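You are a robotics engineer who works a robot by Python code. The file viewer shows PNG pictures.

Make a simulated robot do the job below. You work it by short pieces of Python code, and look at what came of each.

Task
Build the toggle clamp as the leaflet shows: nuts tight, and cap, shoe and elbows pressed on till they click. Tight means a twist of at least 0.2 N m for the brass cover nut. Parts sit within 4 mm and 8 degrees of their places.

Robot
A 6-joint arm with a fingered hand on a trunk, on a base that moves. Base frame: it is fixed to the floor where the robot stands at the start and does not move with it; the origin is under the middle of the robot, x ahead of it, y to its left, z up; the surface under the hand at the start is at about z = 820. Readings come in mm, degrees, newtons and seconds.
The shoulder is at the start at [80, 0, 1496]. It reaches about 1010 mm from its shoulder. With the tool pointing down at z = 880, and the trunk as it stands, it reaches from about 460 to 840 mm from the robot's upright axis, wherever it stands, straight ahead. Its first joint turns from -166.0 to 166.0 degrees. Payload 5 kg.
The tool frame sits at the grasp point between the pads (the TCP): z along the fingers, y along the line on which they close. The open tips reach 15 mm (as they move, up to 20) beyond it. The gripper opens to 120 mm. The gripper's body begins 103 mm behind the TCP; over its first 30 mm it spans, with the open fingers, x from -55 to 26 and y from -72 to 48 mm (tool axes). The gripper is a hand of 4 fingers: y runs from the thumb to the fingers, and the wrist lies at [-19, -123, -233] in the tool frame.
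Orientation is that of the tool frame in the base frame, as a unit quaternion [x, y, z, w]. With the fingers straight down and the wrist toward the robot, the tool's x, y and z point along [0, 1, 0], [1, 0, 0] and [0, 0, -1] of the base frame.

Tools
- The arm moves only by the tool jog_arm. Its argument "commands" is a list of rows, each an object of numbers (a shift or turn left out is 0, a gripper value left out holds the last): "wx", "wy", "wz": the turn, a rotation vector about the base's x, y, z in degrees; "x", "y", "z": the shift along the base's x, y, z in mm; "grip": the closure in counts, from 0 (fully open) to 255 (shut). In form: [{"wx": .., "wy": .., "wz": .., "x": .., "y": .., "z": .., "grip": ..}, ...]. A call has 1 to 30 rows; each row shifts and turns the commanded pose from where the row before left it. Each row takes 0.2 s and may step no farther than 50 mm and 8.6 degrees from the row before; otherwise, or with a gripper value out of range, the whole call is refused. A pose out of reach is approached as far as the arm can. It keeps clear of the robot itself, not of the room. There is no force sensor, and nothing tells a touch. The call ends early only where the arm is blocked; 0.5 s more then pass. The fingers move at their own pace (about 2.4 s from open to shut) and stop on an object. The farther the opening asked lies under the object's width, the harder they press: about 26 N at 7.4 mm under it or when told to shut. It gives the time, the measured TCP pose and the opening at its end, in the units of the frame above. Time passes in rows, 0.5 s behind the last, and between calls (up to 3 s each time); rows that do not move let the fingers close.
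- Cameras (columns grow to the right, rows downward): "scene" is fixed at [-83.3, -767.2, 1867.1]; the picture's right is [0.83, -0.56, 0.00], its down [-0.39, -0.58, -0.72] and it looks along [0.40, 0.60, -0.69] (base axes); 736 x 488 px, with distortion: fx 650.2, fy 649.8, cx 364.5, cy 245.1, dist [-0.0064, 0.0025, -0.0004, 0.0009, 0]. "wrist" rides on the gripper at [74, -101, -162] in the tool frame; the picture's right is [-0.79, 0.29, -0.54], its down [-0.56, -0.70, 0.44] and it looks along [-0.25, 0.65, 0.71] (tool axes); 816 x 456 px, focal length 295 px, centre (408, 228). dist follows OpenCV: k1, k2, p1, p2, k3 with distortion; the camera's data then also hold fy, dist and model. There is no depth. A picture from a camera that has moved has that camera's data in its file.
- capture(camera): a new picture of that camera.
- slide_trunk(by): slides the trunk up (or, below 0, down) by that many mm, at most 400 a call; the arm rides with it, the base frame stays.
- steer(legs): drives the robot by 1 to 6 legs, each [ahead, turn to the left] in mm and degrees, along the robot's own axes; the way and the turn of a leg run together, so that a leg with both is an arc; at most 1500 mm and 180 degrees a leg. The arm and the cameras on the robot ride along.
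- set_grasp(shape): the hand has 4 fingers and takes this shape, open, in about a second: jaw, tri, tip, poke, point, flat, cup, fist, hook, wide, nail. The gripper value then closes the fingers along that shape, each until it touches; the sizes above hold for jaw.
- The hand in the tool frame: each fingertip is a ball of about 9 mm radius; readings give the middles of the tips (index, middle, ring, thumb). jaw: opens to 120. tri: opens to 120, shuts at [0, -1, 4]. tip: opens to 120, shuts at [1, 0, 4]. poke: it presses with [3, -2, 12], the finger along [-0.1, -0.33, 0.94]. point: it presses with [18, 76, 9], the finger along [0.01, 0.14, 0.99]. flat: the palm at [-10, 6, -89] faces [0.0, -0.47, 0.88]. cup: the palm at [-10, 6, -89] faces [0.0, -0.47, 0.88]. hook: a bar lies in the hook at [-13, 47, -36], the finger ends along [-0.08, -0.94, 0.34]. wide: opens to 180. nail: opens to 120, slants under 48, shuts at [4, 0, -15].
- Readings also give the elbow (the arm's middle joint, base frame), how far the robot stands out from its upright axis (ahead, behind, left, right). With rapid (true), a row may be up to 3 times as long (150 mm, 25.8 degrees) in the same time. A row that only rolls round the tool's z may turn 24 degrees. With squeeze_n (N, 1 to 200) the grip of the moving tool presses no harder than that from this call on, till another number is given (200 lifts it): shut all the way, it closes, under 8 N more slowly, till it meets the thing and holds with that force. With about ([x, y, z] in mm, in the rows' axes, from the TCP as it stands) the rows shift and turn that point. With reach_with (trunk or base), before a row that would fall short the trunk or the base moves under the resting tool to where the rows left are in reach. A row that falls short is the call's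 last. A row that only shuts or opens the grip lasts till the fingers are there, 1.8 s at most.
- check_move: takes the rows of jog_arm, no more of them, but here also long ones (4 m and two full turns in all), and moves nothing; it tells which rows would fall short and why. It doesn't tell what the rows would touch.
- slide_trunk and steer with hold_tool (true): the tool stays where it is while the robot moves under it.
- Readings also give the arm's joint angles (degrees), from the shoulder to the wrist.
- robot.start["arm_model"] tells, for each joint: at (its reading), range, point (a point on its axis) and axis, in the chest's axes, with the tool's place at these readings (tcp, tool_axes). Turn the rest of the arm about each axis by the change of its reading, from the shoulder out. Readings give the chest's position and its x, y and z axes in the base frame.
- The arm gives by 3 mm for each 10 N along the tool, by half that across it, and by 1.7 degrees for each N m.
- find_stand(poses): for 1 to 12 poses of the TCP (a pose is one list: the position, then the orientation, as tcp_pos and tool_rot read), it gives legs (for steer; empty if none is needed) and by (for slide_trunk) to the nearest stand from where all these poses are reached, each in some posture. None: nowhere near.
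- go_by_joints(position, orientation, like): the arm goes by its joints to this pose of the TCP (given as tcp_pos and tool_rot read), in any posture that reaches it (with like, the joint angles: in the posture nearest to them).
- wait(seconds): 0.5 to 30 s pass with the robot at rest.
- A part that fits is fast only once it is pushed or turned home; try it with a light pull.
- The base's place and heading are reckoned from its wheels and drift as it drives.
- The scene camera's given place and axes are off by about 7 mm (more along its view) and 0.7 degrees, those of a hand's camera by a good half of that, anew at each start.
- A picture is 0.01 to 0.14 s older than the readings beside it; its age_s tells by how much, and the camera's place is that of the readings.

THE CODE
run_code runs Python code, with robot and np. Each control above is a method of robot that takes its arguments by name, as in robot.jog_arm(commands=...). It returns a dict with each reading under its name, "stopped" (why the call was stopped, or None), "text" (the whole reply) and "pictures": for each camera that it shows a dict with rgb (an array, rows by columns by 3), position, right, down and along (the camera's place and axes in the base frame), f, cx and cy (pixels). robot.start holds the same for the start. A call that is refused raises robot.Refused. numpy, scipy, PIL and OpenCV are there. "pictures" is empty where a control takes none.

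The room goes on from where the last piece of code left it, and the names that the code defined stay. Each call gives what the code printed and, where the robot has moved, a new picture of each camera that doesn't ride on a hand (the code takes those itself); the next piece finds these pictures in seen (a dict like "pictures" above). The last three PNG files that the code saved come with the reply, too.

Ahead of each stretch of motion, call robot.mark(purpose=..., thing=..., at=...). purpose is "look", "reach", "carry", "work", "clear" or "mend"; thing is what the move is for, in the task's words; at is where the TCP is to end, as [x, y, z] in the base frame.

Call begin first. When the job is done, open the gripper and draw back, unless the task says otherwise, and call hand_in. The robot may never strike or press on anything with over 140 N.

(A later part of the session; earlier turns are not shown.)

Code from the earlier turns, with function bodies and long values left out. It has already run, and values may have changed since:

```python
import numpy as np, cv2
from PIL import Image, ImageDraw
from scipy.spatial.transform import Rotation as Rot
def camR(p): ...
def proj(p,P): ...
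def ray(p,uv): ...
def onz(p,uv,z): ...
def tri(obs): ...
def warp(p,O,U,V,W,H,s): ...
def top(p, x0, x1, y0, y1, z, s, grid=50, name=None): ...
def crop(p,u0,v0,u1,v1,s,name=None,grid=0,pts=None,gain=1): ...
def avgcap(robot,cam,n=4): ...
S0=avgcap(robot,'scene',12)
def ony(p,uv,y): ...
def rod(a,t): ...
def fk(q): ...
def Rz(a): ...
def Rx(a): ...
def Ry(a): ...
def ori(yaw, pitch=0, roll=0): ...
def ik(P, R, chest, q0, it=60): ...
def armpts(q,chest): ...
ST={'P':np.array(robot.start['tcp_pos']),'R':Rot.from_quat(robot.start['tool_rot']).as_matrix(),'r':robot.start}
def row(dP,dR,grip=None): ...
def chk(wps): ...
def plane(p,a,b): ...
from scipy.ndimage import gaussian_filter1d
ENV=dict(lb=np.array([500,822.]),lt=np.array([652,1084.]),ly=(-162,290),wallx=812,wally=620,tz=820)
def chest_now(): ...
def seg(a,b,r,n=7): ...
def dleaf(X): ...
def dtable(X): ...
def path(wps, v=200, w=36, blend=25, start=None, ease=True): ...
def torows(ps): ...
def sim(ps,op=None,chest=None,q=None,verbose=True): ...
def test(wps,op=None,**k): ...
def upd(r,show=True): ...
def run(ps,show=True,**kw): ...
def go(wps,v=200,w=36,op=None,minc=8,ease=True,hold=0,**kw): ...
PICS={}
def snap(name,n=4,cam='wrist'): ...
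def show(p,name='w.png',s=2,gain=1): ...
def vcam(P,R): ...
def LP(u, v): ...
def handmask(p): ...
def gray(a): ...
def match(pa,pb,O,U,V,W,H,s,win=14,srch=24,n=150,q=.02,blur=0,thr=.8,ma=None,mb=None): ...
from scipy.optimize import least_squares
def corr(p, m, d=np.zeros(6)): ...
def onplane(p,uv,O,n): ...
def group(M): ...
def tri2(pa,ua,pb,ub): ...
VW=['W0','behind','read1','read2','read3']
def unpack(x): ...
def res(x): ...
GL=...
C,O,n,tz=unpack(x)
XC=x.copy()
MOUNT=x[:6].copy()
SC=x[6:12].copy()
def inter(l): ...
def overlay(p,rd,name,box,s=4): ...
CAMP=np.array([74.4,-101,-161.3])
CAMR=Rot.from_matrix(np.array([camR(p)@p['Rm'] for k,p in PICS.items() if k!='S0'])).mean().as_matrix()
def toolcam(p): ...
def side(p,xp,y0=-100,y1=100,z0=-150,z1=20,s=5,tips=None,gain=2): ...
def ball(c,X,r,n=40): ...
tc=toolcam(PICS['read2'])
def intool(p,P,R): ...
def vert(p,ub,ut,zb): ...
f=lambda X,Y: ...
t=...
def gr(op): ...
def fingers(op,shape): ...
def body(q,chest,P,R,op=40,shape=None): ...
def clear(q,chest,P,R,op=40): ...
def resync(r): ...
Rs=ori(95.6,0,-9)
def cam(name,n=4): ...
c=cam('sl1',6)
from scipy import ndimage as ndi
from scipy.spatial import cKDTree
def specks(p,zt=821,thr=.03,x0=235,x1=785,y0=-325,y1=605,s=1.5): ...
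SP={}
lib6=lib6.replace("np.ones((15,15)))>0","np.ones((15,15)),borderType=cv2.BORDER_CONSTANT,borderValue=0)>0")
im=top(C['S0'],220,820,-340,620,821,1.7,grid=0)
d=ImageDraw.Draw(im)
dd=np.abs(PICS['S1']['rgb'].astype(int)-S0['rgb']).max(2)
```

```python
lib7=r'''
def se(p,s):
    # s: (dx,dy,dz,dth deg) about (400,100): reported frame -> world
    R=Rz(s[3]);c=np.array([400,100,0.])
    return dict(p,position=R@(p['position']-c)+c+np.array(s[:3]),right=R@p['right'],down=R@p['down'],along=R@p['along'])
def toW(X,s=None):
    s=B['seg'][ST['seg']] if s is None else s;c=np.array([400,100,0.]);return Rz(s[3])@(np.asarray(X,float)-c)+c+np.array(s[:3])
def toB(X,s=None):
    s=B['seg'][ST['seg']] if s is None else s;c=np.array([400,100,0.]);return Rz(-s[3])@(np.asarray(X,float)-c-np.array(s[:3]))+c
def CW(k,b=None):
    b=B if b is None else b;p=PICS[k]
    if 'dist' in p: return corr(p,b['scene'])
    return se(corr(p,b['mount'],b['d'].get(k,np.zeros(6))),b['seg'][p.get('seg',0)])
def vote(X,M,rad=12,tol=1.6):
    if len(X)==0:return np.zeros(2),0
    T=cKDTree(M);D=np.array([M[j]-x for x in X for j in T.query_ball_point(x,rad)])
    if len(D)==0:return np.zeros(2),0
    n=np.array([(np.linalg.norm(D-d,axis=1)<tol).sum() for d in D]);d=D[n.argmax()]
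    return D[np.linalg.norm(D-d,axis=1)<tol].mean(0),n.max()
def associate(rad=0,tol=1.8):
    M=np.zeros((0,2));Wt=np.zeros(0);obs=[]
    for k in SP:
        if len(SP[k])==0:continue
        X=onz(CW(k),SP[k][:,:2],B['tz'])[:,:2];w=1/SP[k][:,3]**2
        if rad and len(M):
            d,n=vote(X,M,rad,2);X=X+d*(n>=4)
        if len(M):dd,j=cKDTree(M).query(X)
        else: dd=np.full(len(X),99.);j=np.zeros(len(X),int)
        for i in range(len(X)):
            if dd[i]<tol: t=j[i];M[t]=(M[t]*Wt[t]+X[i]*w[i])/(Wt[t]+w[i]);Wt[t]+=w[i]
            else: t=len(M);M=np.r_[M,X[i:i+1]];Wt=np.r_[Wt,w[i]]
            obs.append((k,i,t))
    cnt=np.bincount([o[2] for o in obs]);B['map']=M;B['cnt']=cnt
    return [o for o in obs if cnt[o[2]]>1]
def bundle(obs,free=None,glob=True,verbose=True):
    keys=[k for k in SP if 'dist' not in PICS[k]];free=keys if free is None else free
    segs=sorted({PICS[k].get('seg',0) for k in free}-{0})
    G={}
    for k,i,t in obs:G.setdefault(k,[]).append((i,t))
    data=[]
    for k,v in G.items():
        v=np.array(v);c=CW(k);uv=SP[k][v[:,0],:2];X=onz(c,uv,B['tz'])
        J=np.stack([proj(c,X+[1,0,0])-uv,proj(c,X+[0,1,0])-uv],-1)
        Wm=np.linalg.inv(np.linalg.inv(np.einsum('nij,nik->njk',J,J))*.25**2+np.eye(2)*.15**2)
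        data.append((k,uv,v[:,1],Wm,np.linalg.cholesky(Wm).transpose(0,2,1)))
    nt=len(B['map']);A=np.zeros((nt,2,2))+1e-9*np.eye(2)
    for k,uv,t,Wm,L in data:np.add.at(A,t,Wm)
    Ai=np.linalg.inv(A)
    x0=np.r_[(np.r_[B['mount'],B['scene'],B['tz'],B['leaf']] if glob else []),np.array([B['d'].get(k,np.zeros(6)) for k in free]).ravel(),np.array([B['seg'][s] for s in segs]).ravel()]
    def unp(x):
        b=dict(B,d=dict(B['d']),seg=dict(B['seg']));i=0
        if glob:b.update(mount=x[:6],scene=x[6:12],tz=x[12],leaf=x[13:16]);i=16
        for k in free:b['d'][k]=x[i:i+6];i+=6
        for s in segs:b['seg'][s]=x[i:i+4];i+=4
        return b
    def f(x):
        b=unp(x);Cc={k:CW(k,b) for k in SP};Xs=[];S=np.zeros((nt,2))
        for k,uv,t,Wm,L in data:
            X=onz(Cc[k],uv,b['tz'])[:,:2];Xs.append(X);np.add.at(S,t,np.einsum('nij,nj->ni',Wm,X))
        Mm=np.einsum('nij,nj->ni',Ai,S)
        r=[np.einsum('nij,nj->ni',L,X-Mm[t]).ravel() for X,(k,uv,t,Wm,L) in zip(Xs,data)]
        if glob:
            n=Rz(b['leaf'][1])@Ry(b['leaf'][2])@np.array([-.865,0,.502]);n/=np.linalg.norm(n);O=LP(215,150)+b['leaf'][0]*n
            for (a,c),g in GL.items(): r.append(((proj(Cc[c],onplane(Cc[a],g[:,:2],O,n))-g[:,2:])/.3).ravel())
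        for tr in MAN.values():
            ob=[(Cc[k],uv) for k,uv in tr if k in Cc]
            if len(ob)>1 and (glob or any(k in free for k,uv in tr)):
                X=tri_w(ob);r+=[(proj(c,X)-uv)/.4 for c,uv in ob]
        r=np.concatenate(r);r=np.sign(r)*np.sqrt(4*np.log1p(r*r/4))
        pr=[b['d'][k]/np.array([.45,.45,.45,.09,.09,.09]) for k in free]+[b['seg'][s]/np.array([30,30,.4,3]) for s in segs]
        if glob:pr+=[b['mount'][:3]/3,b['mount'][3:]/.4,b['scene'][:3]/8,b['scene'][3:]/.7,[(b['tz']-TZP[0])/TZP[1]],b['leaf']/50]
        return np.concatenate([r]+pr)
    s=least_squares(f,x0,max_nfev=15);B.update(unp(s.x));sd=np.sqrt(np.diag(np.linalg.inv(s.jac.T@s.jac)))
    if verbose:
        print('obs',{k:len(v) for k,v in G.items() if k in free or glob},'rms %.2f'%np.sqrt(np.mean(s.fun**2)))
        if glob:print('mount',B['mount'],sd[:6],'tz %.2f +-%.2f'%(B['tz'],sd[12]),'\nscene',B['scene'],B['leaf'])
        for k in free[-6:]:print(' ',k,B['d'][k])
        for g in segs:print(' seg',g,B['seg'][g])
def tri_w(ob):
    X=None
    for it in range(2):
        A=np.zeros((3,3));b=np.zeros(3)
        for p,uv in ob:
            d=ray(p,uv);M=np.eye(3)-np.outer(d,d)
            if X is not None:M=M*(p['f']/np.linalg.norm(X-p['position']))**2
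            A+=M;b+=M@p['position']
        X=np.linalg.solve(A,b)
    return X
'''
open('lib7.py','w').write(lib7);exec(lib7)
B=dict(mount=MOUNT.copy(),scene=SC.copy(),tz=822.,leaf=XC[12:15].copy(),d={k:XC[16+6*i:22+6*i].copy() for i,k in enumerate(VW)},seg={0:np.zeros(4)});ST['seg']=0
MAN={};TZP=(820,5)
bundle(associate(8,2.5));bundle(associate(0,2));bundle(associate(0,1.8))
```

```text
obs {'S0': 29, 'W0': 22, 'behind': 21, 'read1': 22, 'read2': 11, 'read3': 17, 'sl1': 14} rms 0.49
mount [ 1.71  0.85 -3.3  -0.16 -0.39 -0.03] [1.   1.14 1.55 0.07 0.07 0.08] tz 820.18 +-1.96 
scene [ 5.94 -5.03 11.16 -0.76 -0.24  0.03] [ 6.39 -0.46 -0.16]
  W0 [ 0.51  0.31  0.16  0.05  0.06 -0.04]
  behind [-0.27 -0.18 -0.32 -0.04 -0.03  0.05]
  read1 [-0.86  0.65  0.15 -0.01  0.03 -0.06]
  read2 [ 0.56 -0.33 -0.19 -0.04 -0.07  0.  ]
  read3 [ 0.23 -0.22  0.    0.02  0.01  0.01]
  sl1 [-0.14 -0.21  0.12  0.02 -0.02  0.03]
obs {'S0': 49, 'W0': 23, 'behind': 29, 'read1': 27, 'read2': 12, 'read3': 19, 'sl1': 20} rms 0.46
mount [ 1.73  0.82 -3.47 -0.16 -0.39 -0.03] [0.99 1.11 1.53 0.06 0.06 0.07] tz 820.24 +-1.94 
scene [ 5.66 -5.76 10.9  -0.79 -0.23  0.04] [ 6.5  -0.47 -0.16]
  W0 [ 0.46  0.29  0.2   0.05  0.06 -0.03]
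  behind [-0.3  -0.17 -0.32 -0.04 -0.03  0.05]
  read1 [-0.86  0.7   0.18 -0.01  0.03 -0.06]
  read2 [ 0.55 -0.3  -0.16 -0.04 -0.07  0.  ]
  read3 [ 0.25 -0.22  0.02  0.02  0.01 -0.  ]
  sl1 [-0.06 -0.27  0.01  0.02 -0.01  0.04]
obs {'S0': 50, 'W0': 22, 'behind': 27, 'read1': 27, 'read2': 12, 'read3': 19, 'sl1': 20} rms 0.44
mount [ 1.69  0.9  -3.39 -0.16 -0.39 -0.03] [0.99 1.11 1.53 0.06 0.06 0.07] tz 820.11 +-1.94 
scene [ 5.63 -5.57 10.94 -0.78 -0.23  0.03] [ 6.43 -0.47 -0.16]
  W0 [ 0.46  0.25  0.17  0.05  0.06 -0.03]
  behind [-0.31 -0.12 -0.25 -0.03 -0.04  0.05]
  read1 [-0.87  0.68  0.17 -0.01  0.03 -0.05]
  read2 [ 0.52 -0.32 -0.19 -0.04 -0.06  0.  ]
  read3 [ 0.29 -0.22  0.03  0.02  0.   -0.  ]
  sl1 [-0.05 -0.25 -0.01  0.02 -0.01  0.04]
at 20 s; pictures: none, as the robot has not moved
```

```python
lib8=r'''
def line(a,b,step=1.5,n=None,trim=.08):
    a,b=np.array(a,float),np.array(b,float);n=n or 10
    t=np.linspace(trim,1-trim,n)[:,None];return np.c_[a+(b-a)*t,np.tile((b-a)/np.linalg.norm(b-a),(n,1))]
def circ(c,r,n=24,a0=0,a1=360):
    t=np.radians(np.linspace(a0,a1,n,endpoint=(a1-a0<360)));return np.c_[c[0]+r*np.cos(t),c[1]+r*np.sin(t),np.full(n,c[2]),-np.sin(t),np.cos(t),np.zeros(n)]
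def rect(x0,x1,y0,y1,z,n=10,sides='xXyY'):
    S={'x':((x0,y0,z),(x0,y1,z)),'X':((x1,y0,z),(x1,y1,z)),'y':((x0,y0,z),(x1,y0,z)),'Y':((x0,y1,z),(x1,y1,z))}
    return np.concatenate([line(*S[k],n=n) for k in sides]) if sides else np.zeros((0,6))
def box(x0,x1,y0,y1,z0,z1,c,n=10,bottom=True,vert=True):
    # c: camera position in the local frame (at the first guess)
    vis=('x' if c[0]<x0 else '')+('X' if c[0]>x1 else '')+('y' if c[1]<y0 else '')+('Y' if c[1]>y1 else '')
    o=[rect(x0,x1,y0,y1,z1,n)]
    if bottom:o.append(rect(x0,x1,y0,y1,z0,n,vis))
    if vert:
        for a,x in(('x',x0),('X',x1)):
            for b,y in(('y',y0),('Y',y1)):
                if a in vis or b in vis:o.append(line((x,y,z0),(x,y,z1),n=max(3,n//3),trim=.25))
    return np.concatenate(o)
def cyl(x,y,r,z0,z1,c,n=20,top=True,bottom=True,ns=6):
    a=np.degrees(np.arctan2(c[1]-y,c[0]-x));o=[]
    if top is True:o.append(circ((x,y,z1),r,n))
    elif top=='far':o.append(circ((x,y,z1),r,n//2,a+100,a+260))
    if bottom:o.append(circ((x,y,z0),r,n//2,a-75,a+75))
    for s in(90,-90):
        u=np.array([np.cos(np.radians(a+s)),np.sin(np.radians(a+s))])*r;o.append(line((x+u[0],y+u[1],z0),(x+u[0],y+u[1],z1),n=ns,trim=.12))
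    return np.concatenate(o)
def poseR(q): return Rz(q.get('th',0))@Rx(q.get('rx',0))@Ry(q.get('ry',0))
def place(E,q):
    R=poseR(q);return np.c_[E[:,:3]@R.T+[q['x'],q['y'],q['z']],E[:,3:]@R.T]
def local(c,q): return poseR(q).T@(c['position']-[q['x'],q['y'],q['z']])
def hmask(c):
    m=np.zeros(c['rgb'].shape[:2],np.uint8)
    if 'dist' in c:return m
    cv2.fillPoly(m,[np.array([(470,150),(490,138),(540,138),(816,225),(816,456),(690,456),(600,390),(555,320),(500,350),(440,378),(418,350),(432,270),(450,235),(440,200)])],255)
    tc=corr(dict(c,position=CAMP,right=CAMR[0],down=CAMR[1],along=CAMR[2]),B['mount']);t=np.array(c['read']['fingertips'])
    F=fingers(t[0][1]-t[3][1]-18,c['read']['shape']);of=np.array([0,(t[0][1]+t[3][1])/2,0])
    for X,r in F[:30]:
        uv=proj(tc,X+of);cv2.circle(m,(int(round(uv[0])),int(round(uv[1]))),int((r-.5)*tc['f']/((X-tc['position'])@tc['along'])),255,-1)
    return m
def fit(model,q0,views,free,sig=None,srch=(4,2.5,1.5,1.5),masks=None,gmin=.02,verbose=True):
    q=dict(q0);sig=sig or {};cl=[local(c,q0) for c in views]
    Ls=[np.sqrt(c['rgb'].astype(np.float32)/255+.01) for c in views]
    Ms=[hmask(c) if masks is None or masks[i] is None else masks[i] for i,c in enumerate(views)]
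    def E(q,i): return place(model(q,cl[i]),q)
    for sr in srch:
        D=[]
        for i,c in enumerate(views):
            e=E(q,i);uv=proj(c,e[:,:3]);t=proj(c,e[:,:3]+.1*e[:,3:])-uv;t/=np.linalg.norm(t,axis=1,keepdims=True)+1e-9;n=np.c_[-t[:,1],t[:,0]]
            s=np.arange(-sr-.5,sr+.51,.125);pr=0
            for o in(-.7,0,.7):
                P=(uv[:,None]+o*t[:,None]+s[None,:,None]*n[:,None]).astype(np.float32);pr=pr+cv2.remap(Ls[i],P[...,0],P[...,1],cv2.INTER_CUBIC,borderMode=cv2.BORDER_REPLICATE)/3
            g=np.linalg.norm(pr[:,8:]-pr[:,:-8],axis=2);g=gaussian_filter1d(g,2,axis=1);ss=s[4:-4]
            pk=np.zeros_like(g,bool);pk[:,1:-1]=(g[:,1:-1]>=g[:,2:])&(g[:,1:-1]>g[:,:-2])
            sc=np.where(pk,np.sqrt(g)*np.exp(-ss**2/(2*(sr*.7)**2)),0);j=sc.argmax(1);gg=g[np.arange(len(j)),j]
            H,W=Ms[i].shape;ui=np.round(uv).astype(int);ins=(ui[:,0]>2)&(ui[:,0]<W-3)&(ui[:,1]>2)&(ui[:,1]<H-3)
            ok=ins&(sc.max(1)>0)&(gg>gmin);ok[ins]&=Ms[i][ui[ins,1],ui[ins,0]]==0
            D.append((ok,uv+ss[j][:,None]*n,n,np.minimum(1,gg/.06)))
        def f(x):
            qq=dict(q,**dict(zip(free,x)));r=[]
            for i,c in enumerate(views):
                ok,u,n,w=D[i];r.append((((proj(c,E(qq,i)[:,:3])-u)*n).sum(1)*w)[ok]/.35)
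            r=np.concatenate(r);r=np.sign(r)*np.sqrt(2*np.log1p(r*r/2))
            return np.r_[r,[(qq[k]-q0[k])/sig.get(k,10) for k in free]]
        s=least_squares(f,[q[k] for k in free]);q.update(zip(free,map(float,s.x)))
    sd=np.sqrt(np.diag(np.linalg.inv(s.jac.T@s.jac)))
    if verbose:print(' '.join('%s=%.2f(%.2f)'%(k,q[k],d) for k,d in zip(free,sd)),'n',[int(d[0].sum()) for d in D],'rms %.2f'%np.sqrt(np.mean(s.fun**2)))
    return q
def over(items,views,name='a.png',size=520,pad=8,gain=1.4,center=None,half=None):
    ims=[]
    for c in views:
        uv=np.concatenate([proj(c,place(m(q,local(c,q)),q)[:,:3]) for m,q in items])
        ce=(uv.min(0)+uv.max(0))/2 if center is None else proj(c,center);h=int((uv.max(0)-uv.min(0)).max()/2+pad) if half is None else half
        u0,v0=int(ce[0])-h,int(ce[1])-h;s=size/(2*h);im=crop(c,u0,v0,u0+2*h,v0+2*h,s,gain=gain,grid=0);d=ImageDraw.Draw(im)
        for p in uv:
            X=(p[0]-u0+.5)*s;Y=(p[1]-v0+.5)*s;d.rectangle([X-.5,Y-.5,X+.5,Y+.5],fill=(255,0,255))
        d.text((2,2),'%d,%d x%.2f'%(u0,v0,s),fill=(255,255,0));ims.append(im)
    n=min(len(ims),3);M=Image.new('RGB',(size*n,size*((len(ims)+n-1)//n)))
    for i,im in enumerate(ims):M.paste(im,((i%n)*size,(i//n)*size))
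    M.save(name)
def m_slider(q,c): return np.r_[box(-q['W']/2,q['W']/2,-q['L']/2,q['L']/2,0,q['H'],c),circ((0,0,q['H']),q['r'])]
'''
open('lib8.py','w').write(lib8);exec(lib8)
SL=fit(m_slider,dict(x=731.5,y=-140,z=B['tz'],th=5,W=20,L=29,H=8,r=4.5),[CW('sl1'),CW('S0')],['x','y','th','W','L','H','r'])
over([(m_slider,SL)],[CW('sl1'),CW('S0')],gain=1.8)
print('screw',tri([(CW('S0'),(684,223)),(CW('read1'),(666,143)),(CW('read3'),(574,63)),(CW('behind'),(617,147))])[0])
print('back edge',onz(CW('sl1'),[(371,456),(405,367),(497,136),(517,82)],820.1),onz(CW('behind'),[(1,388),(445,238)],820.1))
```

```text
x=729.30(0.10) y=-139.18(0.10) th=5.74(0.34) W=20.44(0.15) L=29.79(0.14) H=8.94(0.17) r=4.22(0.07) n [87, 92] rms 0.61
screw [ 777.18 -410.   1150.68]
back edge [[ 778.17 -230.37  820.1 ]
 [ 778.14 -169.16  820.1 ]
 [ 785.82  280.21  820.1 ]
 [ 787.09  615.81  820.1 ]] [[ 787.43  497.06  820.1 ]
 [ 777.52 -150.39  820.1 ]]
at 20 s; pictures: a.png
```

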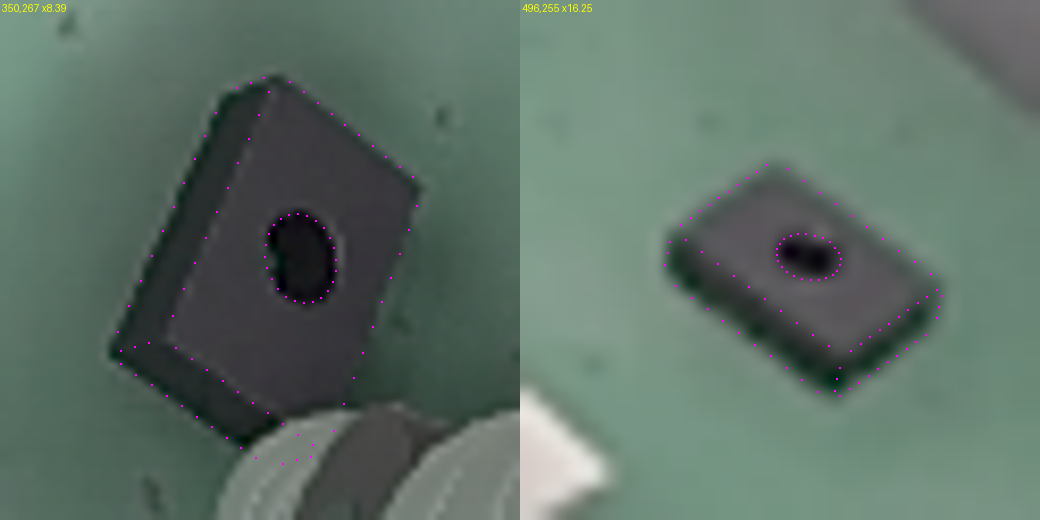

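```python
lib9=r'''
def TC(p=None):
    return corr(dict(p or {},position=CAMP,right=CAMR[0],down=CAMR[1],along=CAMR[2],f=294.7,cx=408.,cy=228.),B['mount'])
def toolW(k):
    c=CW(k);t=TC();R=camR(c).T@camR(t);return c['position']-R@t['position'],R
def RB(R): return Rz(-B['seg'][ST['seg']][3])@R
def RW(R): return Rz(B['seg'][ST['seg']][3])@R
def sync(k):
    # take the pose found from picture k as the present commanded pose
    P,R=toolW(k);d=toB(P)-ST['P'];w=np.degrees(Rot.from_matrix(RB(R)@ST['R'].T).as_rotvec());ST['P'],ST['R']=toB(P),RB(R);print('sync',d,w)
def look(name,n=4,loc=True,rad=0):
    p=snap(name,n);p['seg']=ST['seg']
    if loc:
        SP[name]=specks(CW(name),B['tz'],thr=.02)
        bundle(associate(rad,1.8),free=[name],glob=False)
    return CW(name)
def gow(wps,**k): return go([(toB(w[0]),RB(w[1]))+tuple(w[2:]) for w in wps],**k)
def tipmid():
    t=np.array(ST['r']['fingertips']);return (t[0]+t[3])/2
def grip(g,n=1,**k):
    r=robot.jog_arm(commands=[dict(grip=float(g))]*n,**k);upd(r);t=r['fingertips'];print('tips',t[0],t[3]);return r
def nowW(): return toW(ST['P']),RW(ST['R'])
ENV['toW']=toW
'''
open('lib9.py','w').write(lib9);exec(lib9)
sync('sl1')
Rs=ori(95.7,0,-9);Cn=np.array([SL['x'],SL['y'],829.7]);Pg=Cn-Rs@tipmid();print(Pg)
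gow([(Pg+[0,0,18],Rs),(Pg,Rs)],v=[90,50],minc=5)
c=look('sl2');print(toolW('sl2')[0],ST['r']['fingertips']);crop(c,330,220,470,370,5,'w.png',gain=1.6)
```

```text
sync [-0.42 -0.62 -0.08] [-0.02 -0.18  0.03]
[ 729.01 -138.76  834.12]
sim rows 5 ikerr 0.0 {'leaf': (29, 'fore', 4), 'wall': (9, 'wrist', 4), 'table': (84, 'hand', 4), 'q2': (78, 'col', 0)} q [  22.1    55.51    0.     31.35   36.53  -97.29 -119.43]
t 21.4 tcp [ 728.6 -138.4  835.4] err [-0.41  0.36  1.28] [ 0.13 -0.06 -0.06] open 45.1 q [22.3, 55.7, 0.0, 31.2, 36.7, -97.4, -119.5] chest [-0.5, 1.5, 1323.2]  
obs {'sl2': 18} rms 0.42
  sl2 [-0.28 -0.5  -0.07  0.04 -0.01  0.09]
[ 728.71 -139.    836.23] [[0.3, 31.9, 4.5], [-11.6, -3.6, -55.5], [-33.5, -8.2, -65.8], [-0.2, -33.4, 3.4]]
at 21 s; pictures: scene, w.png
```

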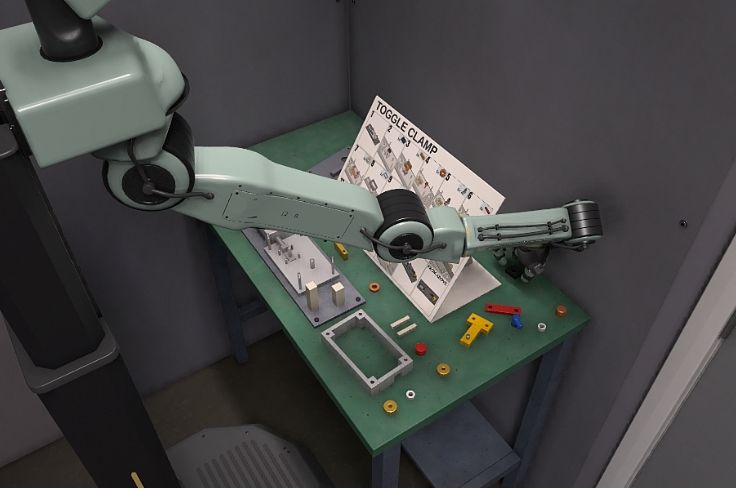

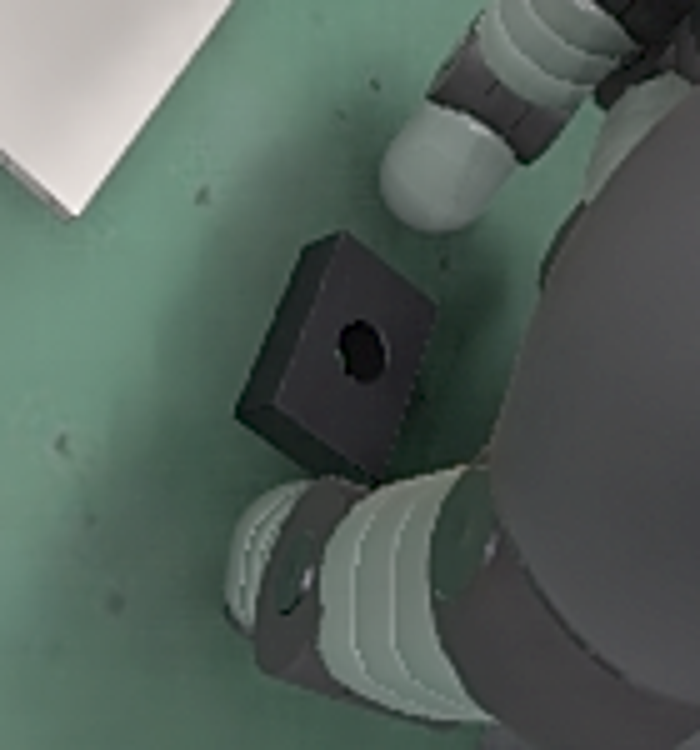

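```python
P,R=ST['P'],ST['R']
run([(P+[0,0,2.0],R,255)]+[(P+[0,0,2.0],R,255)]*3,squeeze_n=14);print(ST['r']['fingertips'])
c=look('sl3');print(toolW('sl3')[0]);
SL2=fit(m_slider,SL,[c],['x','y','th']);over([(m_slider,SL2)],[c,corr(avgcap(robot,'scene',8),B['scene'])],gain=1.8,pad=25)
```

```text
t 22.7 tcp [ 729.7 -138.   836.5] err [0.69 0.76 0.38] [ 0.13  0.05 -0.06] open 25.3 q [22.2, 55.6, 0.0, 31.6, 36.8, -97.5, -119.3] chest [-0.2, 1.6, 1323.1]  
[[0.5, 21.5, 5.3], [-11.6, -3.6, -55.5], [-33.5, -8.2, -65.8], [0.3, -24.6, 4.5]]
obs {'sl3': 15} rms 0.42
  sl3 [ 0.05 -0.52 -0.39  0.08  0.01  0.06]
[ 729.07 -138.3   837.32]
x=729.14(0.05) y=-137.37(0.06) th=6.07(0.32) n [71] rms 0.58
at 23 s; pictures: scene, a.png
```

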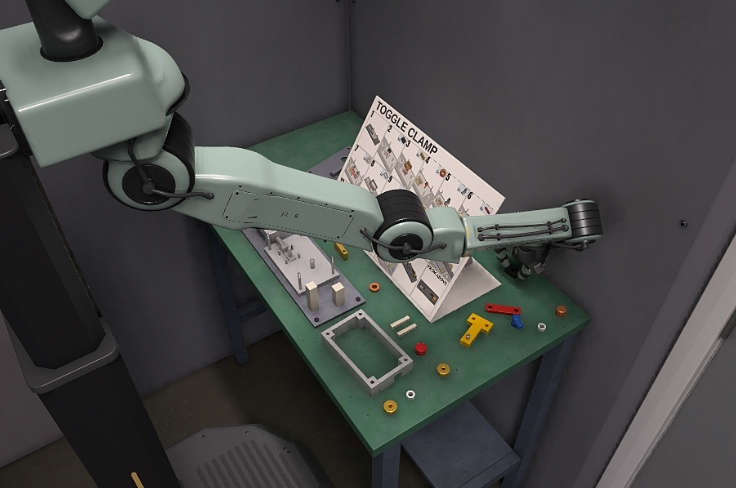

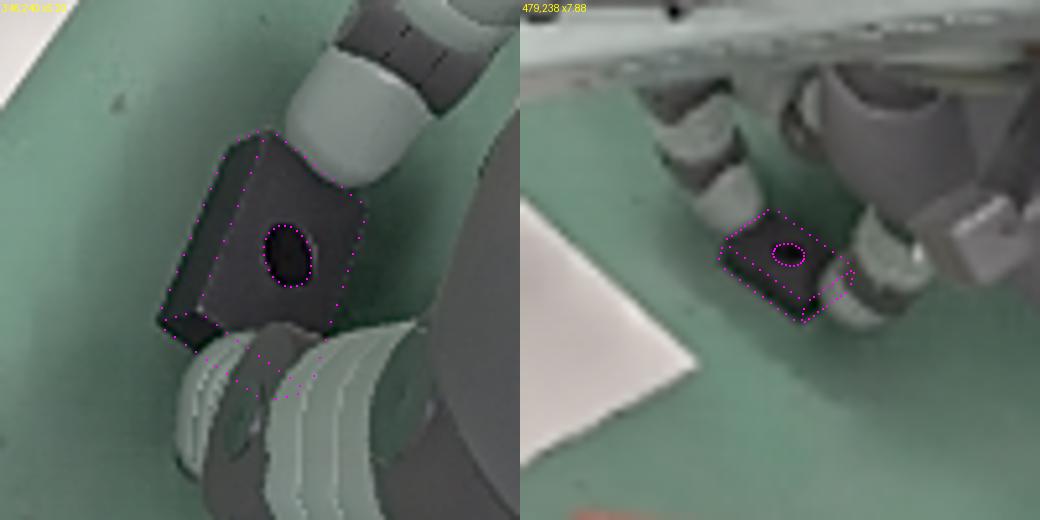

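```python
TZP=(822.1,.6);bundle(associate(0,1.8))
SL2=fit(m_slider,dict(SL2,z=B['tz']),[CW('sl3')],['x','y','th'],srch=(4,3,2,1.5))
lib10=r'''
def q2T(q): return np.array([q['x'],q['y'],q['z']]),poseR(q)
def T2q(q,X,R):
    e=Rot.from_matrix(R).as_euler('ZXY',degrees=True);return dict(q,x=X[0],y=X[1],z=X[2],th=e[0],rx=e[1],ry=e[2])
def inhand(q,k):
    P,R=toolW(k);X,Rp=q2T(q);return R.T@(X-P),R.T@Rp
def held(q,H,k):
    P,R=toolW(k);return T2q(q,P+R@H[0],R@H[1])
def aim(H,X,th,level=True):
    R=Rz(th)@H[1].T;return np.asarray(X,float)-R@H[0],R
'''
open('lib10.py','w').write(lib10);exec(lib10)
H=inhand(SL2,'sl3');print(H[0])
robot.mark(purpose='carry',thing='black slider',at=[342,164,860])
P,R=nowW()
gow([(P+[0,0,12],R),(P+[-8,-8,38],R),((665,-225,895),ori(88,0,-9))],v=[45,120,200],op=28,minc=5)
c=look('sl4');q=held(SL2,H,'sl4');q2=fit(m_slider,q,[c],['x','y','th'],srch=(2,1.5));print(q['x'],q['y'],q['th'])
over([(m_slider,q)],[c],gain=1.8,pad=25);show(c,s=1.6)
```

```text
obs {'S0': 50, 'W0': 22, 'behind': 27, 'read1': 27, 'read2': 12, 'read3': 19, 'sl1': 28, 'sl2': 19, 'sl3': 15} rms 0.44
mount [ 2.61 -0.3  -4.85 -0.17 -0.36  0.  ] [0.43 0.46 0.65 0.05 0.05 0.06] tz 821.95 +-0.58 
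scene [ 4.72 -6.86  9.03 -0.78 -0.2   0.05] [ 7.47 -0.51 -0.17]
  read1 [-1.01  0.6   0.28 -0.01  0.03 -0.06]
  read2 [ 0.48 -0.3  -0.1  -0.04 -0.06 -0.01]
  read3 [ 0.33 -0.13  0.12  0.02  0.   -0.01]
  sl1 [ 0.11  0.04  0.04 -0.01 -0.02 -0.01]
  sl2 [-0.18 -0.21  0.05 -0.   -0.    0.05]
  sl3 [ 0.16 -0.23 -0.3   0.04  0.02  0.03]
x=729.02(0.05) y=-137.38(0.07) th=6.06(0.32) n [69] rms 0.62
[ 2.8   1.09 15.04]
sim rows 7 ikerr 0.0 {'leaf': (30, 'fore', 0), 'wall': (9, 'wrist', 0), 'table': (88, 'hand', 0), 'q2': (72, 'col', 6)} q [  31.75   47.18    0.     58.27   39.46 -113.17 -109.2 ]
t 24.6 tcp [ 664.9 -225.2  894.2] err [-0.1 -0.2 -0.8] [0.03 0.05 0.16] open 0.1 q [31.7, 47.0, 0.0, 58.6, 39.5, -113.3, -109.2] chest [0.7, -0.6, 1322.5]  
obs {'sl4': 38} rms 0.45
  sl4 [-0.86 -0.41 -0.68  0.1  -0.01  0.01]
x=665.29(0.41) y=-223.74(0.31) th=-5.48(2.38) n [11] rms 0.63
665.4929946471103 -224.23024582387325 -1.4520596758615802
at 25 s; pictures: scene, a.png, w.png
```

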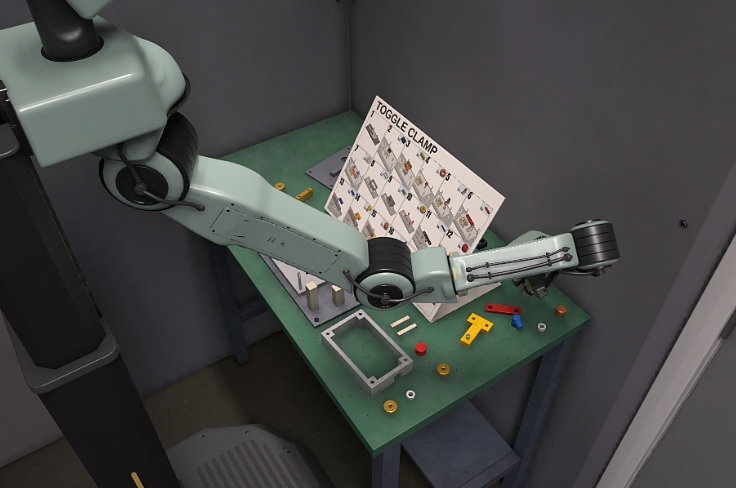

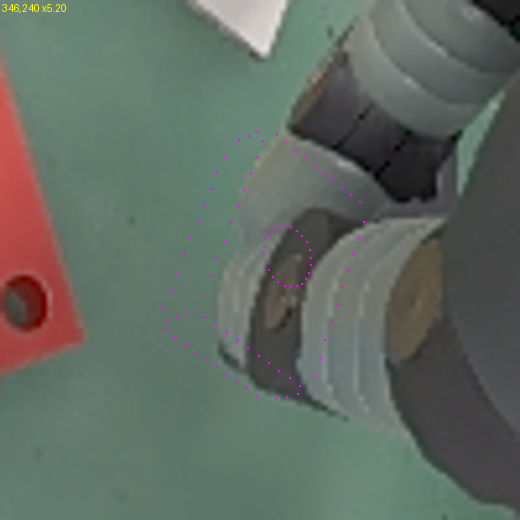

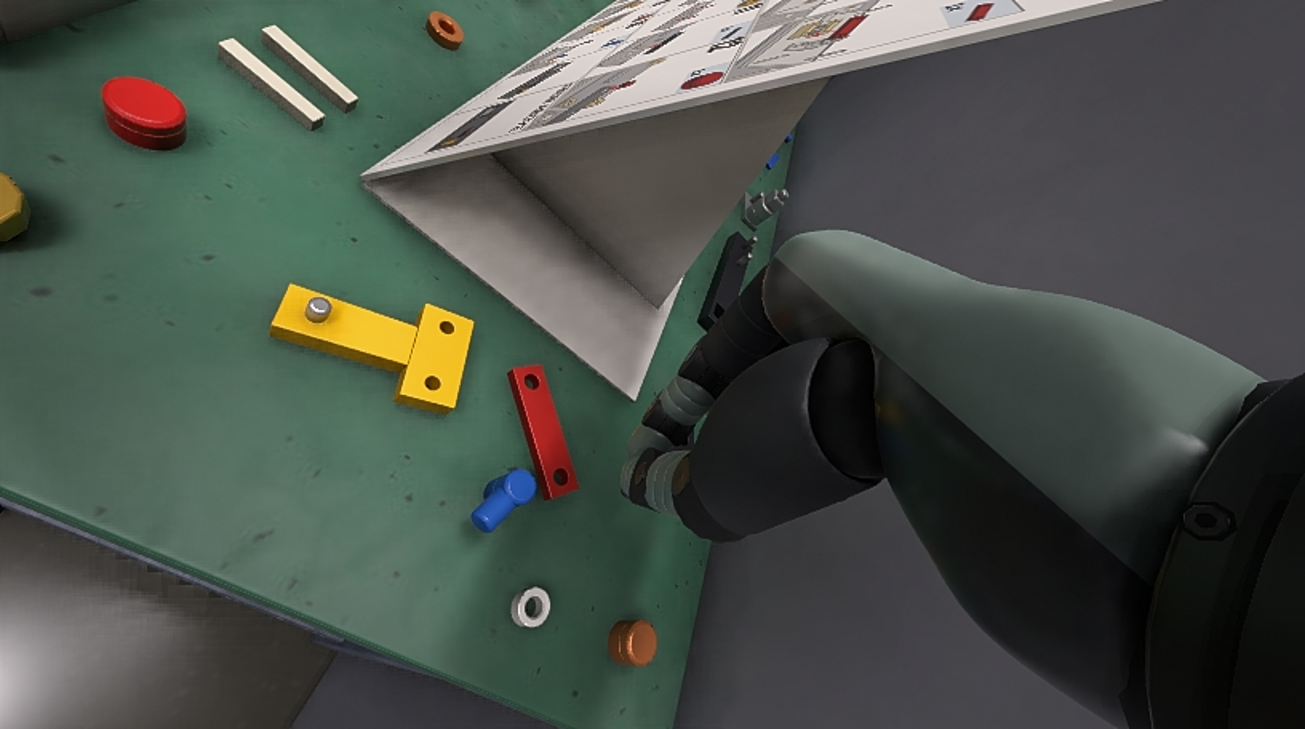

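```python
s=corr(avgcap(robot,'scene',8),B['scene'])
crop(s,460,200,620,350,6,'a.png',gain=1.6,pts=proj(s,place(m_slider(SL2,local(s,SL2)),SL2)[:,:3]))
c=CW('sl4');crop(c,360,130,520,400,4,'b.png',gain=1.8,pts=proj(c,place(m_slider(SL2,local(c,SL2)),SL2)[:,:3]));print(ST['r']['fingertips'])
```

```text
[[4.5, 6.2, 4.9], [-10.6, -5.2, -58.3], [-32.8, -8.3, -69.0], [0.3, -7.0, 2.5]]
at 25 s; pictures: a.png, b.png
```

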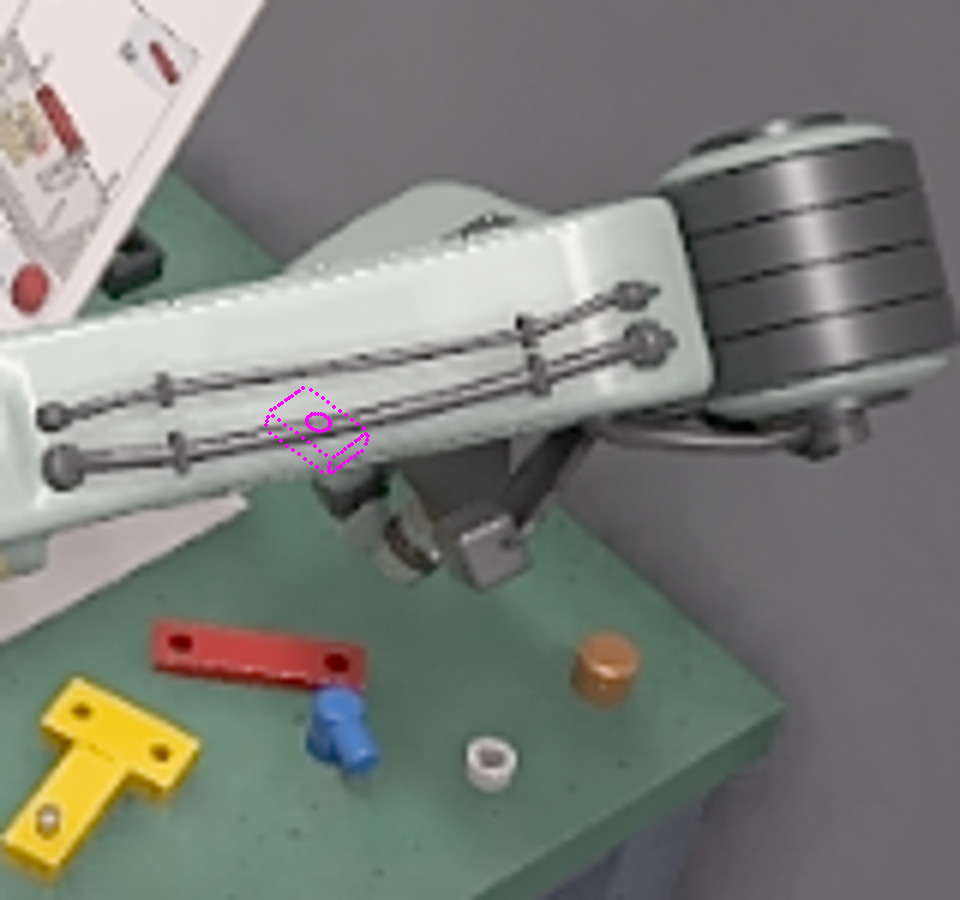

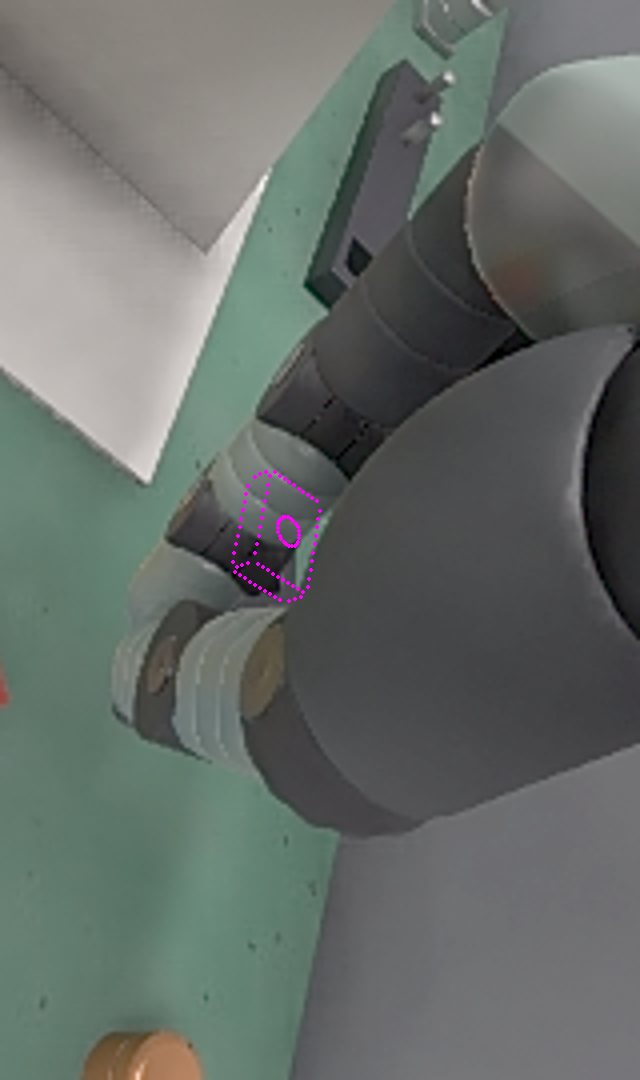

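```python
robot.mark(purpose='mend',thing='black slider',at=[720,-160,830])
upd(robot.set_grasp(shape='nail'));ST['shape']='nail'
c=look('sl5');top(c,660,790,-240,-80,830.5,5,grid=10,name='top.png');crop(c,300,180,520,420,3,'w.png',gain=1.5);
```

```text
t 25.5 tcp [ 664.8 -225.1  894.1] err [-0.2 -0.1 -0.9] [-0.08  0.05  0.15] open 108.4 q [31.6, 47.0, 0.0, 58.5, 39.4, -113.3, -109.2] chest [0.5, -0.5, 1322.5]  
obs {'sl5': 39} rms 0.47
  sl5 [-0.59 -0.67 -0.85  0.03 -0.09 -0.04]
at 26 s; pictures: scene, top.png, w.png
```

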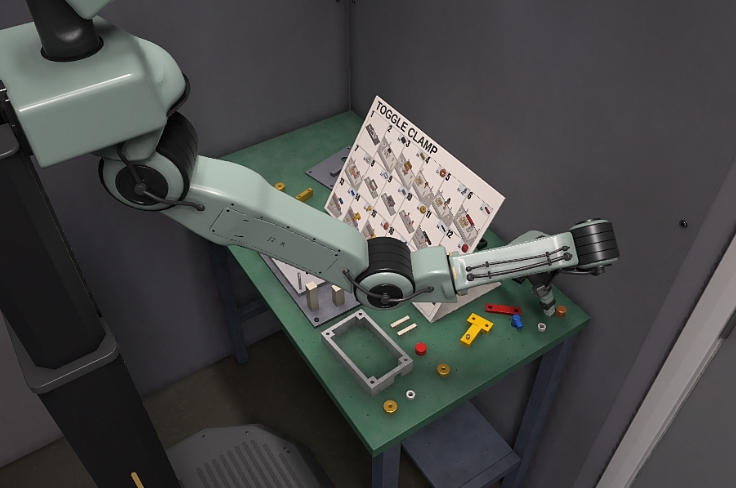

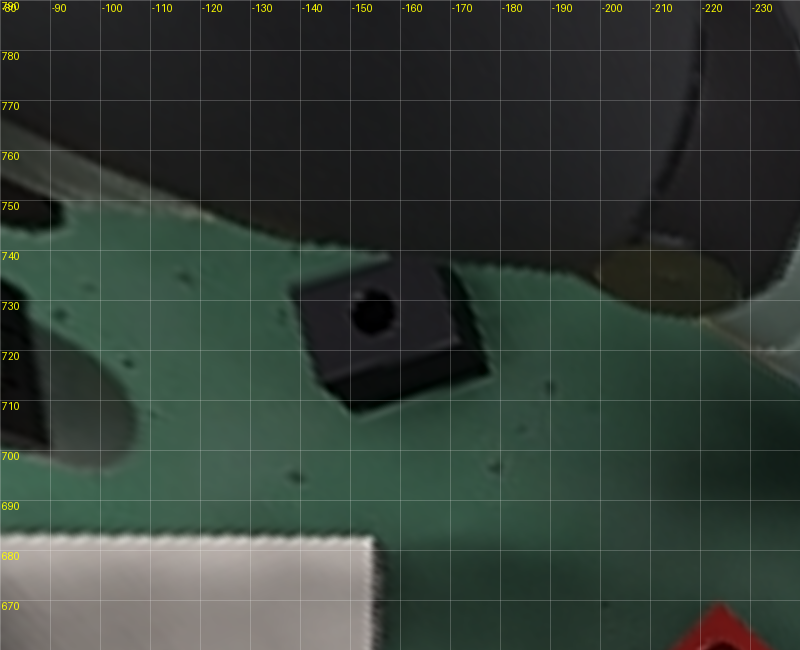

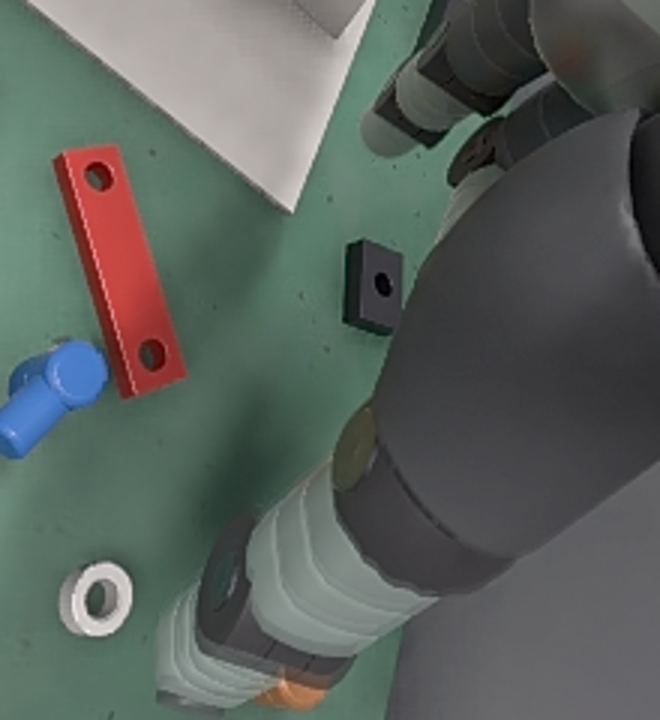

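```python
SL=fit(m_slider,dict(SL,x=727.5,y=-154.5,th=16,z=B['tz'],W=20.2,L=29.8,H=8.5),[CW('sl5')],['x','y','th'])
sync('sl5')
Rs=ori(100,0,-10);NP=np.array([3,-.3,-5.5]);Pg=np.array([SL['x'],SL['y'],B['tz']-.5])-Rs@NP;print(Pg)
robot.mark(purpose='mend',thing='black slider',at=list(Pg))
gow([(Pg+[-25,-25,62],ori(95,0,-10),gr(42)),(Pg+[0,0,34],Rs,gr(42)),(Pg+[0,0,12],Rs,gr(42))],v=[60,50,45],op=45,minc=5,hold=1)
c=look('sl6');print(toolW('sl6')[0],ST['r']['fingertips'])
tc=TC(c);t=np.array(ST['r']['fingertips']);crop(c,340,200,470,370,5,'w.png',gain=1.6,pts=np.r_[ball(tc,t[0],9.7),ball(tc,t[3],10.7)])
SL=fit(m_slider,SL,[c,CW('sl5')],['x','y','th'])
```

```text
x=727.15(0.10) y=-154.87(0.08) th=16.78(0.59) n [76] rms 0.62
sync [ 0.69 -0.37 -1.2 ] [-0.16  0.16  0.14]
[ 730.95 -153.89  816.55]
sim rows 15 ikerr 3.8 {'leaf': (42, 'fore', 13), 'wall': (1, 'wrist', 11), 'table': (78, 'hand', 14), 'q2': (72, 'col', 0)} q [  23.14   63.12    0.     14.51   35.31  -92.17 -129.76]
Traceback (most recent call last):
  File "code34", line 6, in <module>
    gow([(Pg+[-25,-25,62],ori(95,0,-10),gr(42)),(Pg+[0,0,34],Rs,gr(42)),(Pg+[0,0,12],Rs,gr(42))],v=[60,50,45],op=45,minc=5,hold=1)
    ~~~^^^^^^^^^^^^^^^^^^^^^^^^^^^^^^^^^^^^^^^^^^^^^^^^^^^^^^^^^^^^^^^^^^^^^^^^^^^^^^^^^^^^^^^^^^^^^^^^^^^^^^^^^^^^^^^^^^^^^^^^^^^
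RuntimeError: unsafe path
at 26 s; pictures: none, as the robot has not moved
```

```python
ch=chest_now();qn=np.array(ST['r']['joint angles'])
for yaw in (95,98,102):
    for roll in (-10,-13,-16):
        Rs=ori(yaw,0,roll);Pg=np.array([SL['x'],SL['y'],B['tz']-.5])-Rs@NP;q,e=ik(Pg,Rs,ch,qn)
        print(yaw,roll,round(e,1),q,{k:(round(v[0]),v[1]) for k,v in clear(q,ch,Pg,Rs,42).items()})
```

```text
95 -10 0.0 [  23.48   59.66    0.     19.65   36.51  -90.94 -125.05] {'leaf': (42, 'fore'), 'wall': (10, 'hand'), 'table': (66, 'hand'), 'q2': (85, 'col')}
95 -13 0.0 [  23.95   53.85    0.     31.58   37.95  -94.12 -123.47] {'leaf': (43, 'fore'), 'wall': (12, 'fing'), 'table': (65, 'hand'), 'q2': (79, 'col')}
95 -16 0.0 [  24.44   50.3     0.     38.44   39.39  -95.01 -123.47] {'leaf': (45, 'fore'), 'wall': (14, 'fing'), 'table': (63, 'hand'), 'q2': (75, 'col')}
98 -10 4.9 [  23.28   62.47    0.     13.85   35.72  -90.05 -129.05] {'leaf': (42, 'fore'), 'wall': (7, 'hand'), 'table': (66, 'hand'), 'q2': (87, 'col')}
98 -13 0.0 [  23.79   56.87    0.     25.33   37.37  -93.29 -127.68] {'leaf': (43, 'fore'), 'wall': (13, 'fing'), 'table': (65, 'hand'), 'q2': (82, 'col')}
98 -16 0.0 [  24.31   52.55    0.     33.93   38.94  -95.06 -127.15] {'leaf': (45, 'fore'), 'wall': (16, 'fing'), 'table': (63, 'hand'), 'q2': (78, 'col')}
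102 -10 13.5 [  22.98   58.97    0.     22.     34.57  -95.92 -129.4 ] {'leaf': (37, 'fore'), 'wall': (2, 'hand'), 'table': (66, 'hand'), 'q2': (84, 'col')}
102 -13 2.5 [  23.54   65.36    0.      7.17   36.38  -87.58 -136.44] {'leaf': (46, 'fore'), 'wall': (10, 'hand'), 'table': (65, 'hand'), 'q2': (90, 'col')}
102 -16 0.0 [  24.11   56.38    0.     26.04   38.13  -94.25 -132.65] {'leaf': (45, 'fore'), 'wall': (16, 'fing'), 'table': (63, 'hand'), 'q2': (81, 'col')}
at 26 s; pictures: none, as the robot has not moved
```

```python
Rs=ori(99,0,-13);Pg=np.array([SL['x'],SL['y'],B['tz']-.5])-Rs@NP;print(Pg)
robot.mark(purpose='mend',thing='black slider',at=list(Pg))
gow([(Pg+[-25,-25,62],ori(95,0,-12),gr(42)),(Pg+[0,0,34],Rs,gr(42)),(Pg+[0,0,12],Rs,gr(42))],v=[60,50,45],op=45,minc=5,hold=1)
c=look('sl6');print(toolW('sl6')[0],ST['r']['fingertips'])
tc=TC(c);t=np.array(ST['r']['fingertips']);crop(c,340,200,470,370,5,'w.png',gain=1.6,pts=np.r_[ball(tc,t[0],9.7),ball(tc,t[3],10.7)])
SL=fit(m_slider,SL,[c,CW('sl5')],['x','y','th'])
```

```text
[ 731.22 -153.92  816.76]
sim rows 15 ikerr 0.0 {'leaf': (44, 'fore', 14), 'wall': (13, 'hand', 11), 'table': (77, 'hand', 14), 'q2': (72, 'col', 0)} q [  23.73   56.51    0.     28.14   37.32  -95.81 -126.94]
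t 30.0 tcp [ 729.  -154.5  828.9] err [-2.22 -0.58  0.14] [ 0.04  0.11 -0.34] open 41.6 q [23.8, 55.7, 0.0, 30.4, 37.5, -96.9, -125.7] chest [0.5, -1.1, 1320.0]  
obs {'sl6': 18} rms 0.48
  sl6 [ 0.26 -0.05  0.75 -0.01 -0.02 -0.03]
[ 730.51 -154.04  829.51] [[3.7, 29.8, -15.0], [-12.0, -4.0, -54.7], [-33.7, -7.7, -65.1], [1.2, -30.4, -17.9]]
x=727.01(0.05) y=-154.78(0.05) th=16.76(0.32) n [77, 76] rms 0.80
at 30 s; pictures: scene, w.png
```

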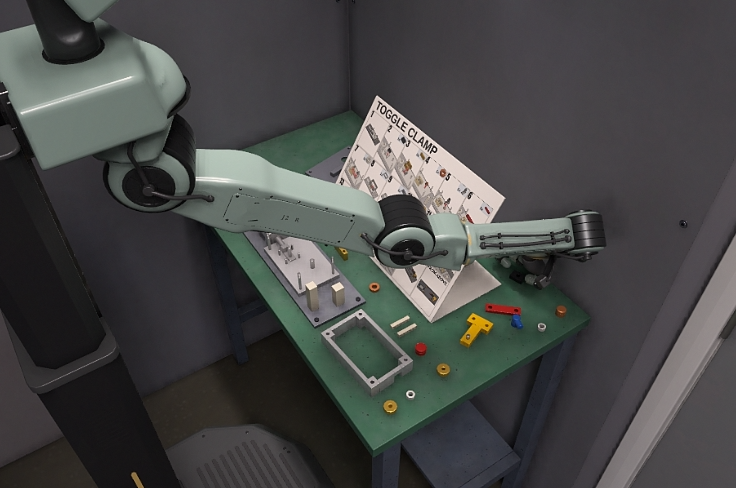

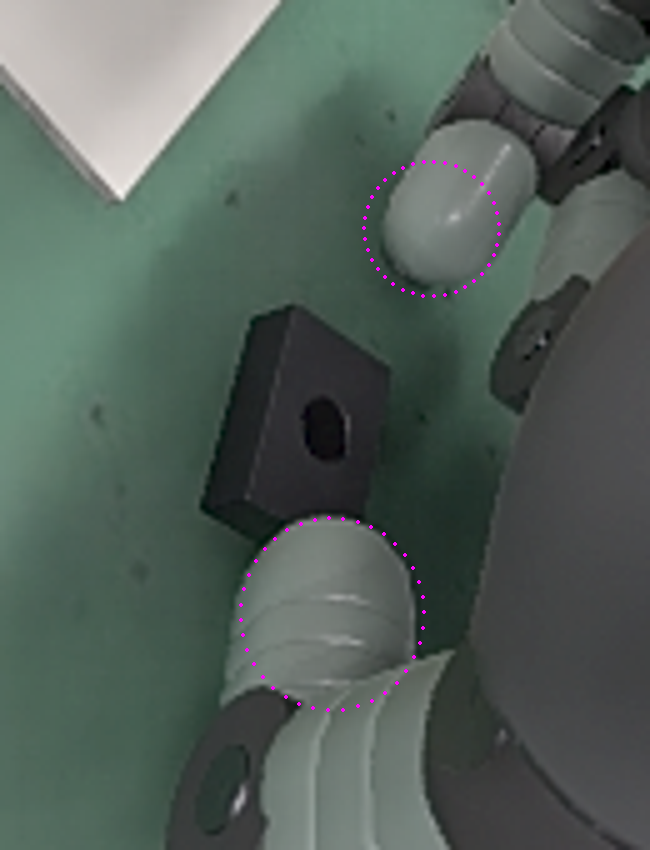

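```python
sync('sl6')
Pg=np.array([SL['x'],SL['y'],B['tz']-.5])-Rs@NP
gow([(Pg,Rs)],v=35,minc=5)
c=look('sl7');print(toolW('sl7')[0],Pg,ST['r']['fingertips'])
s=corr(avgcap(robot,'scene',8),B['scene']);over([(m_slider,SL)],[c,s],gain=1.8,pad=30)
```

```text
sync [-0.71 -0.12  0.74] [ 0.07  0.21 -0.41]
sim rows 4 ikerr 0.0 {'leaf': (43, 'fore', 3), 'wall': (13, 'hand', 2), 'table': (65, 'hand', 3), 'q2': (81, 'col', 0)} q [  23.69   57.47    0.     24.5    37.2   -93.64 -128.53]
t 31.0 tcp [ 731.1 -153.6  818.1] err [0.03 0.23 1.34] [ 0.05 -0.48  0.01] open 41.8 q [23.9, 56.6, 0.0, 26.5, 37.5, -94.3, -128.3] chest [0.6, -1.2, 1320.0]  
obs {'sl7': 10} rms 0.51
  sl7 [-0.85 -0.32 -0.49  0.02 -0.06  0.  ]
[ 730.93 -154.15  817.26] [ 731.07 -153.83  816.76] [[3.7, 29.8, -15.0], [-12.0, -4.0, -54.7], [-33.7, -7.7, -65.1], [1.2, -30.4, -17.9]]
at 31 s; pictures: scene, a.png
```

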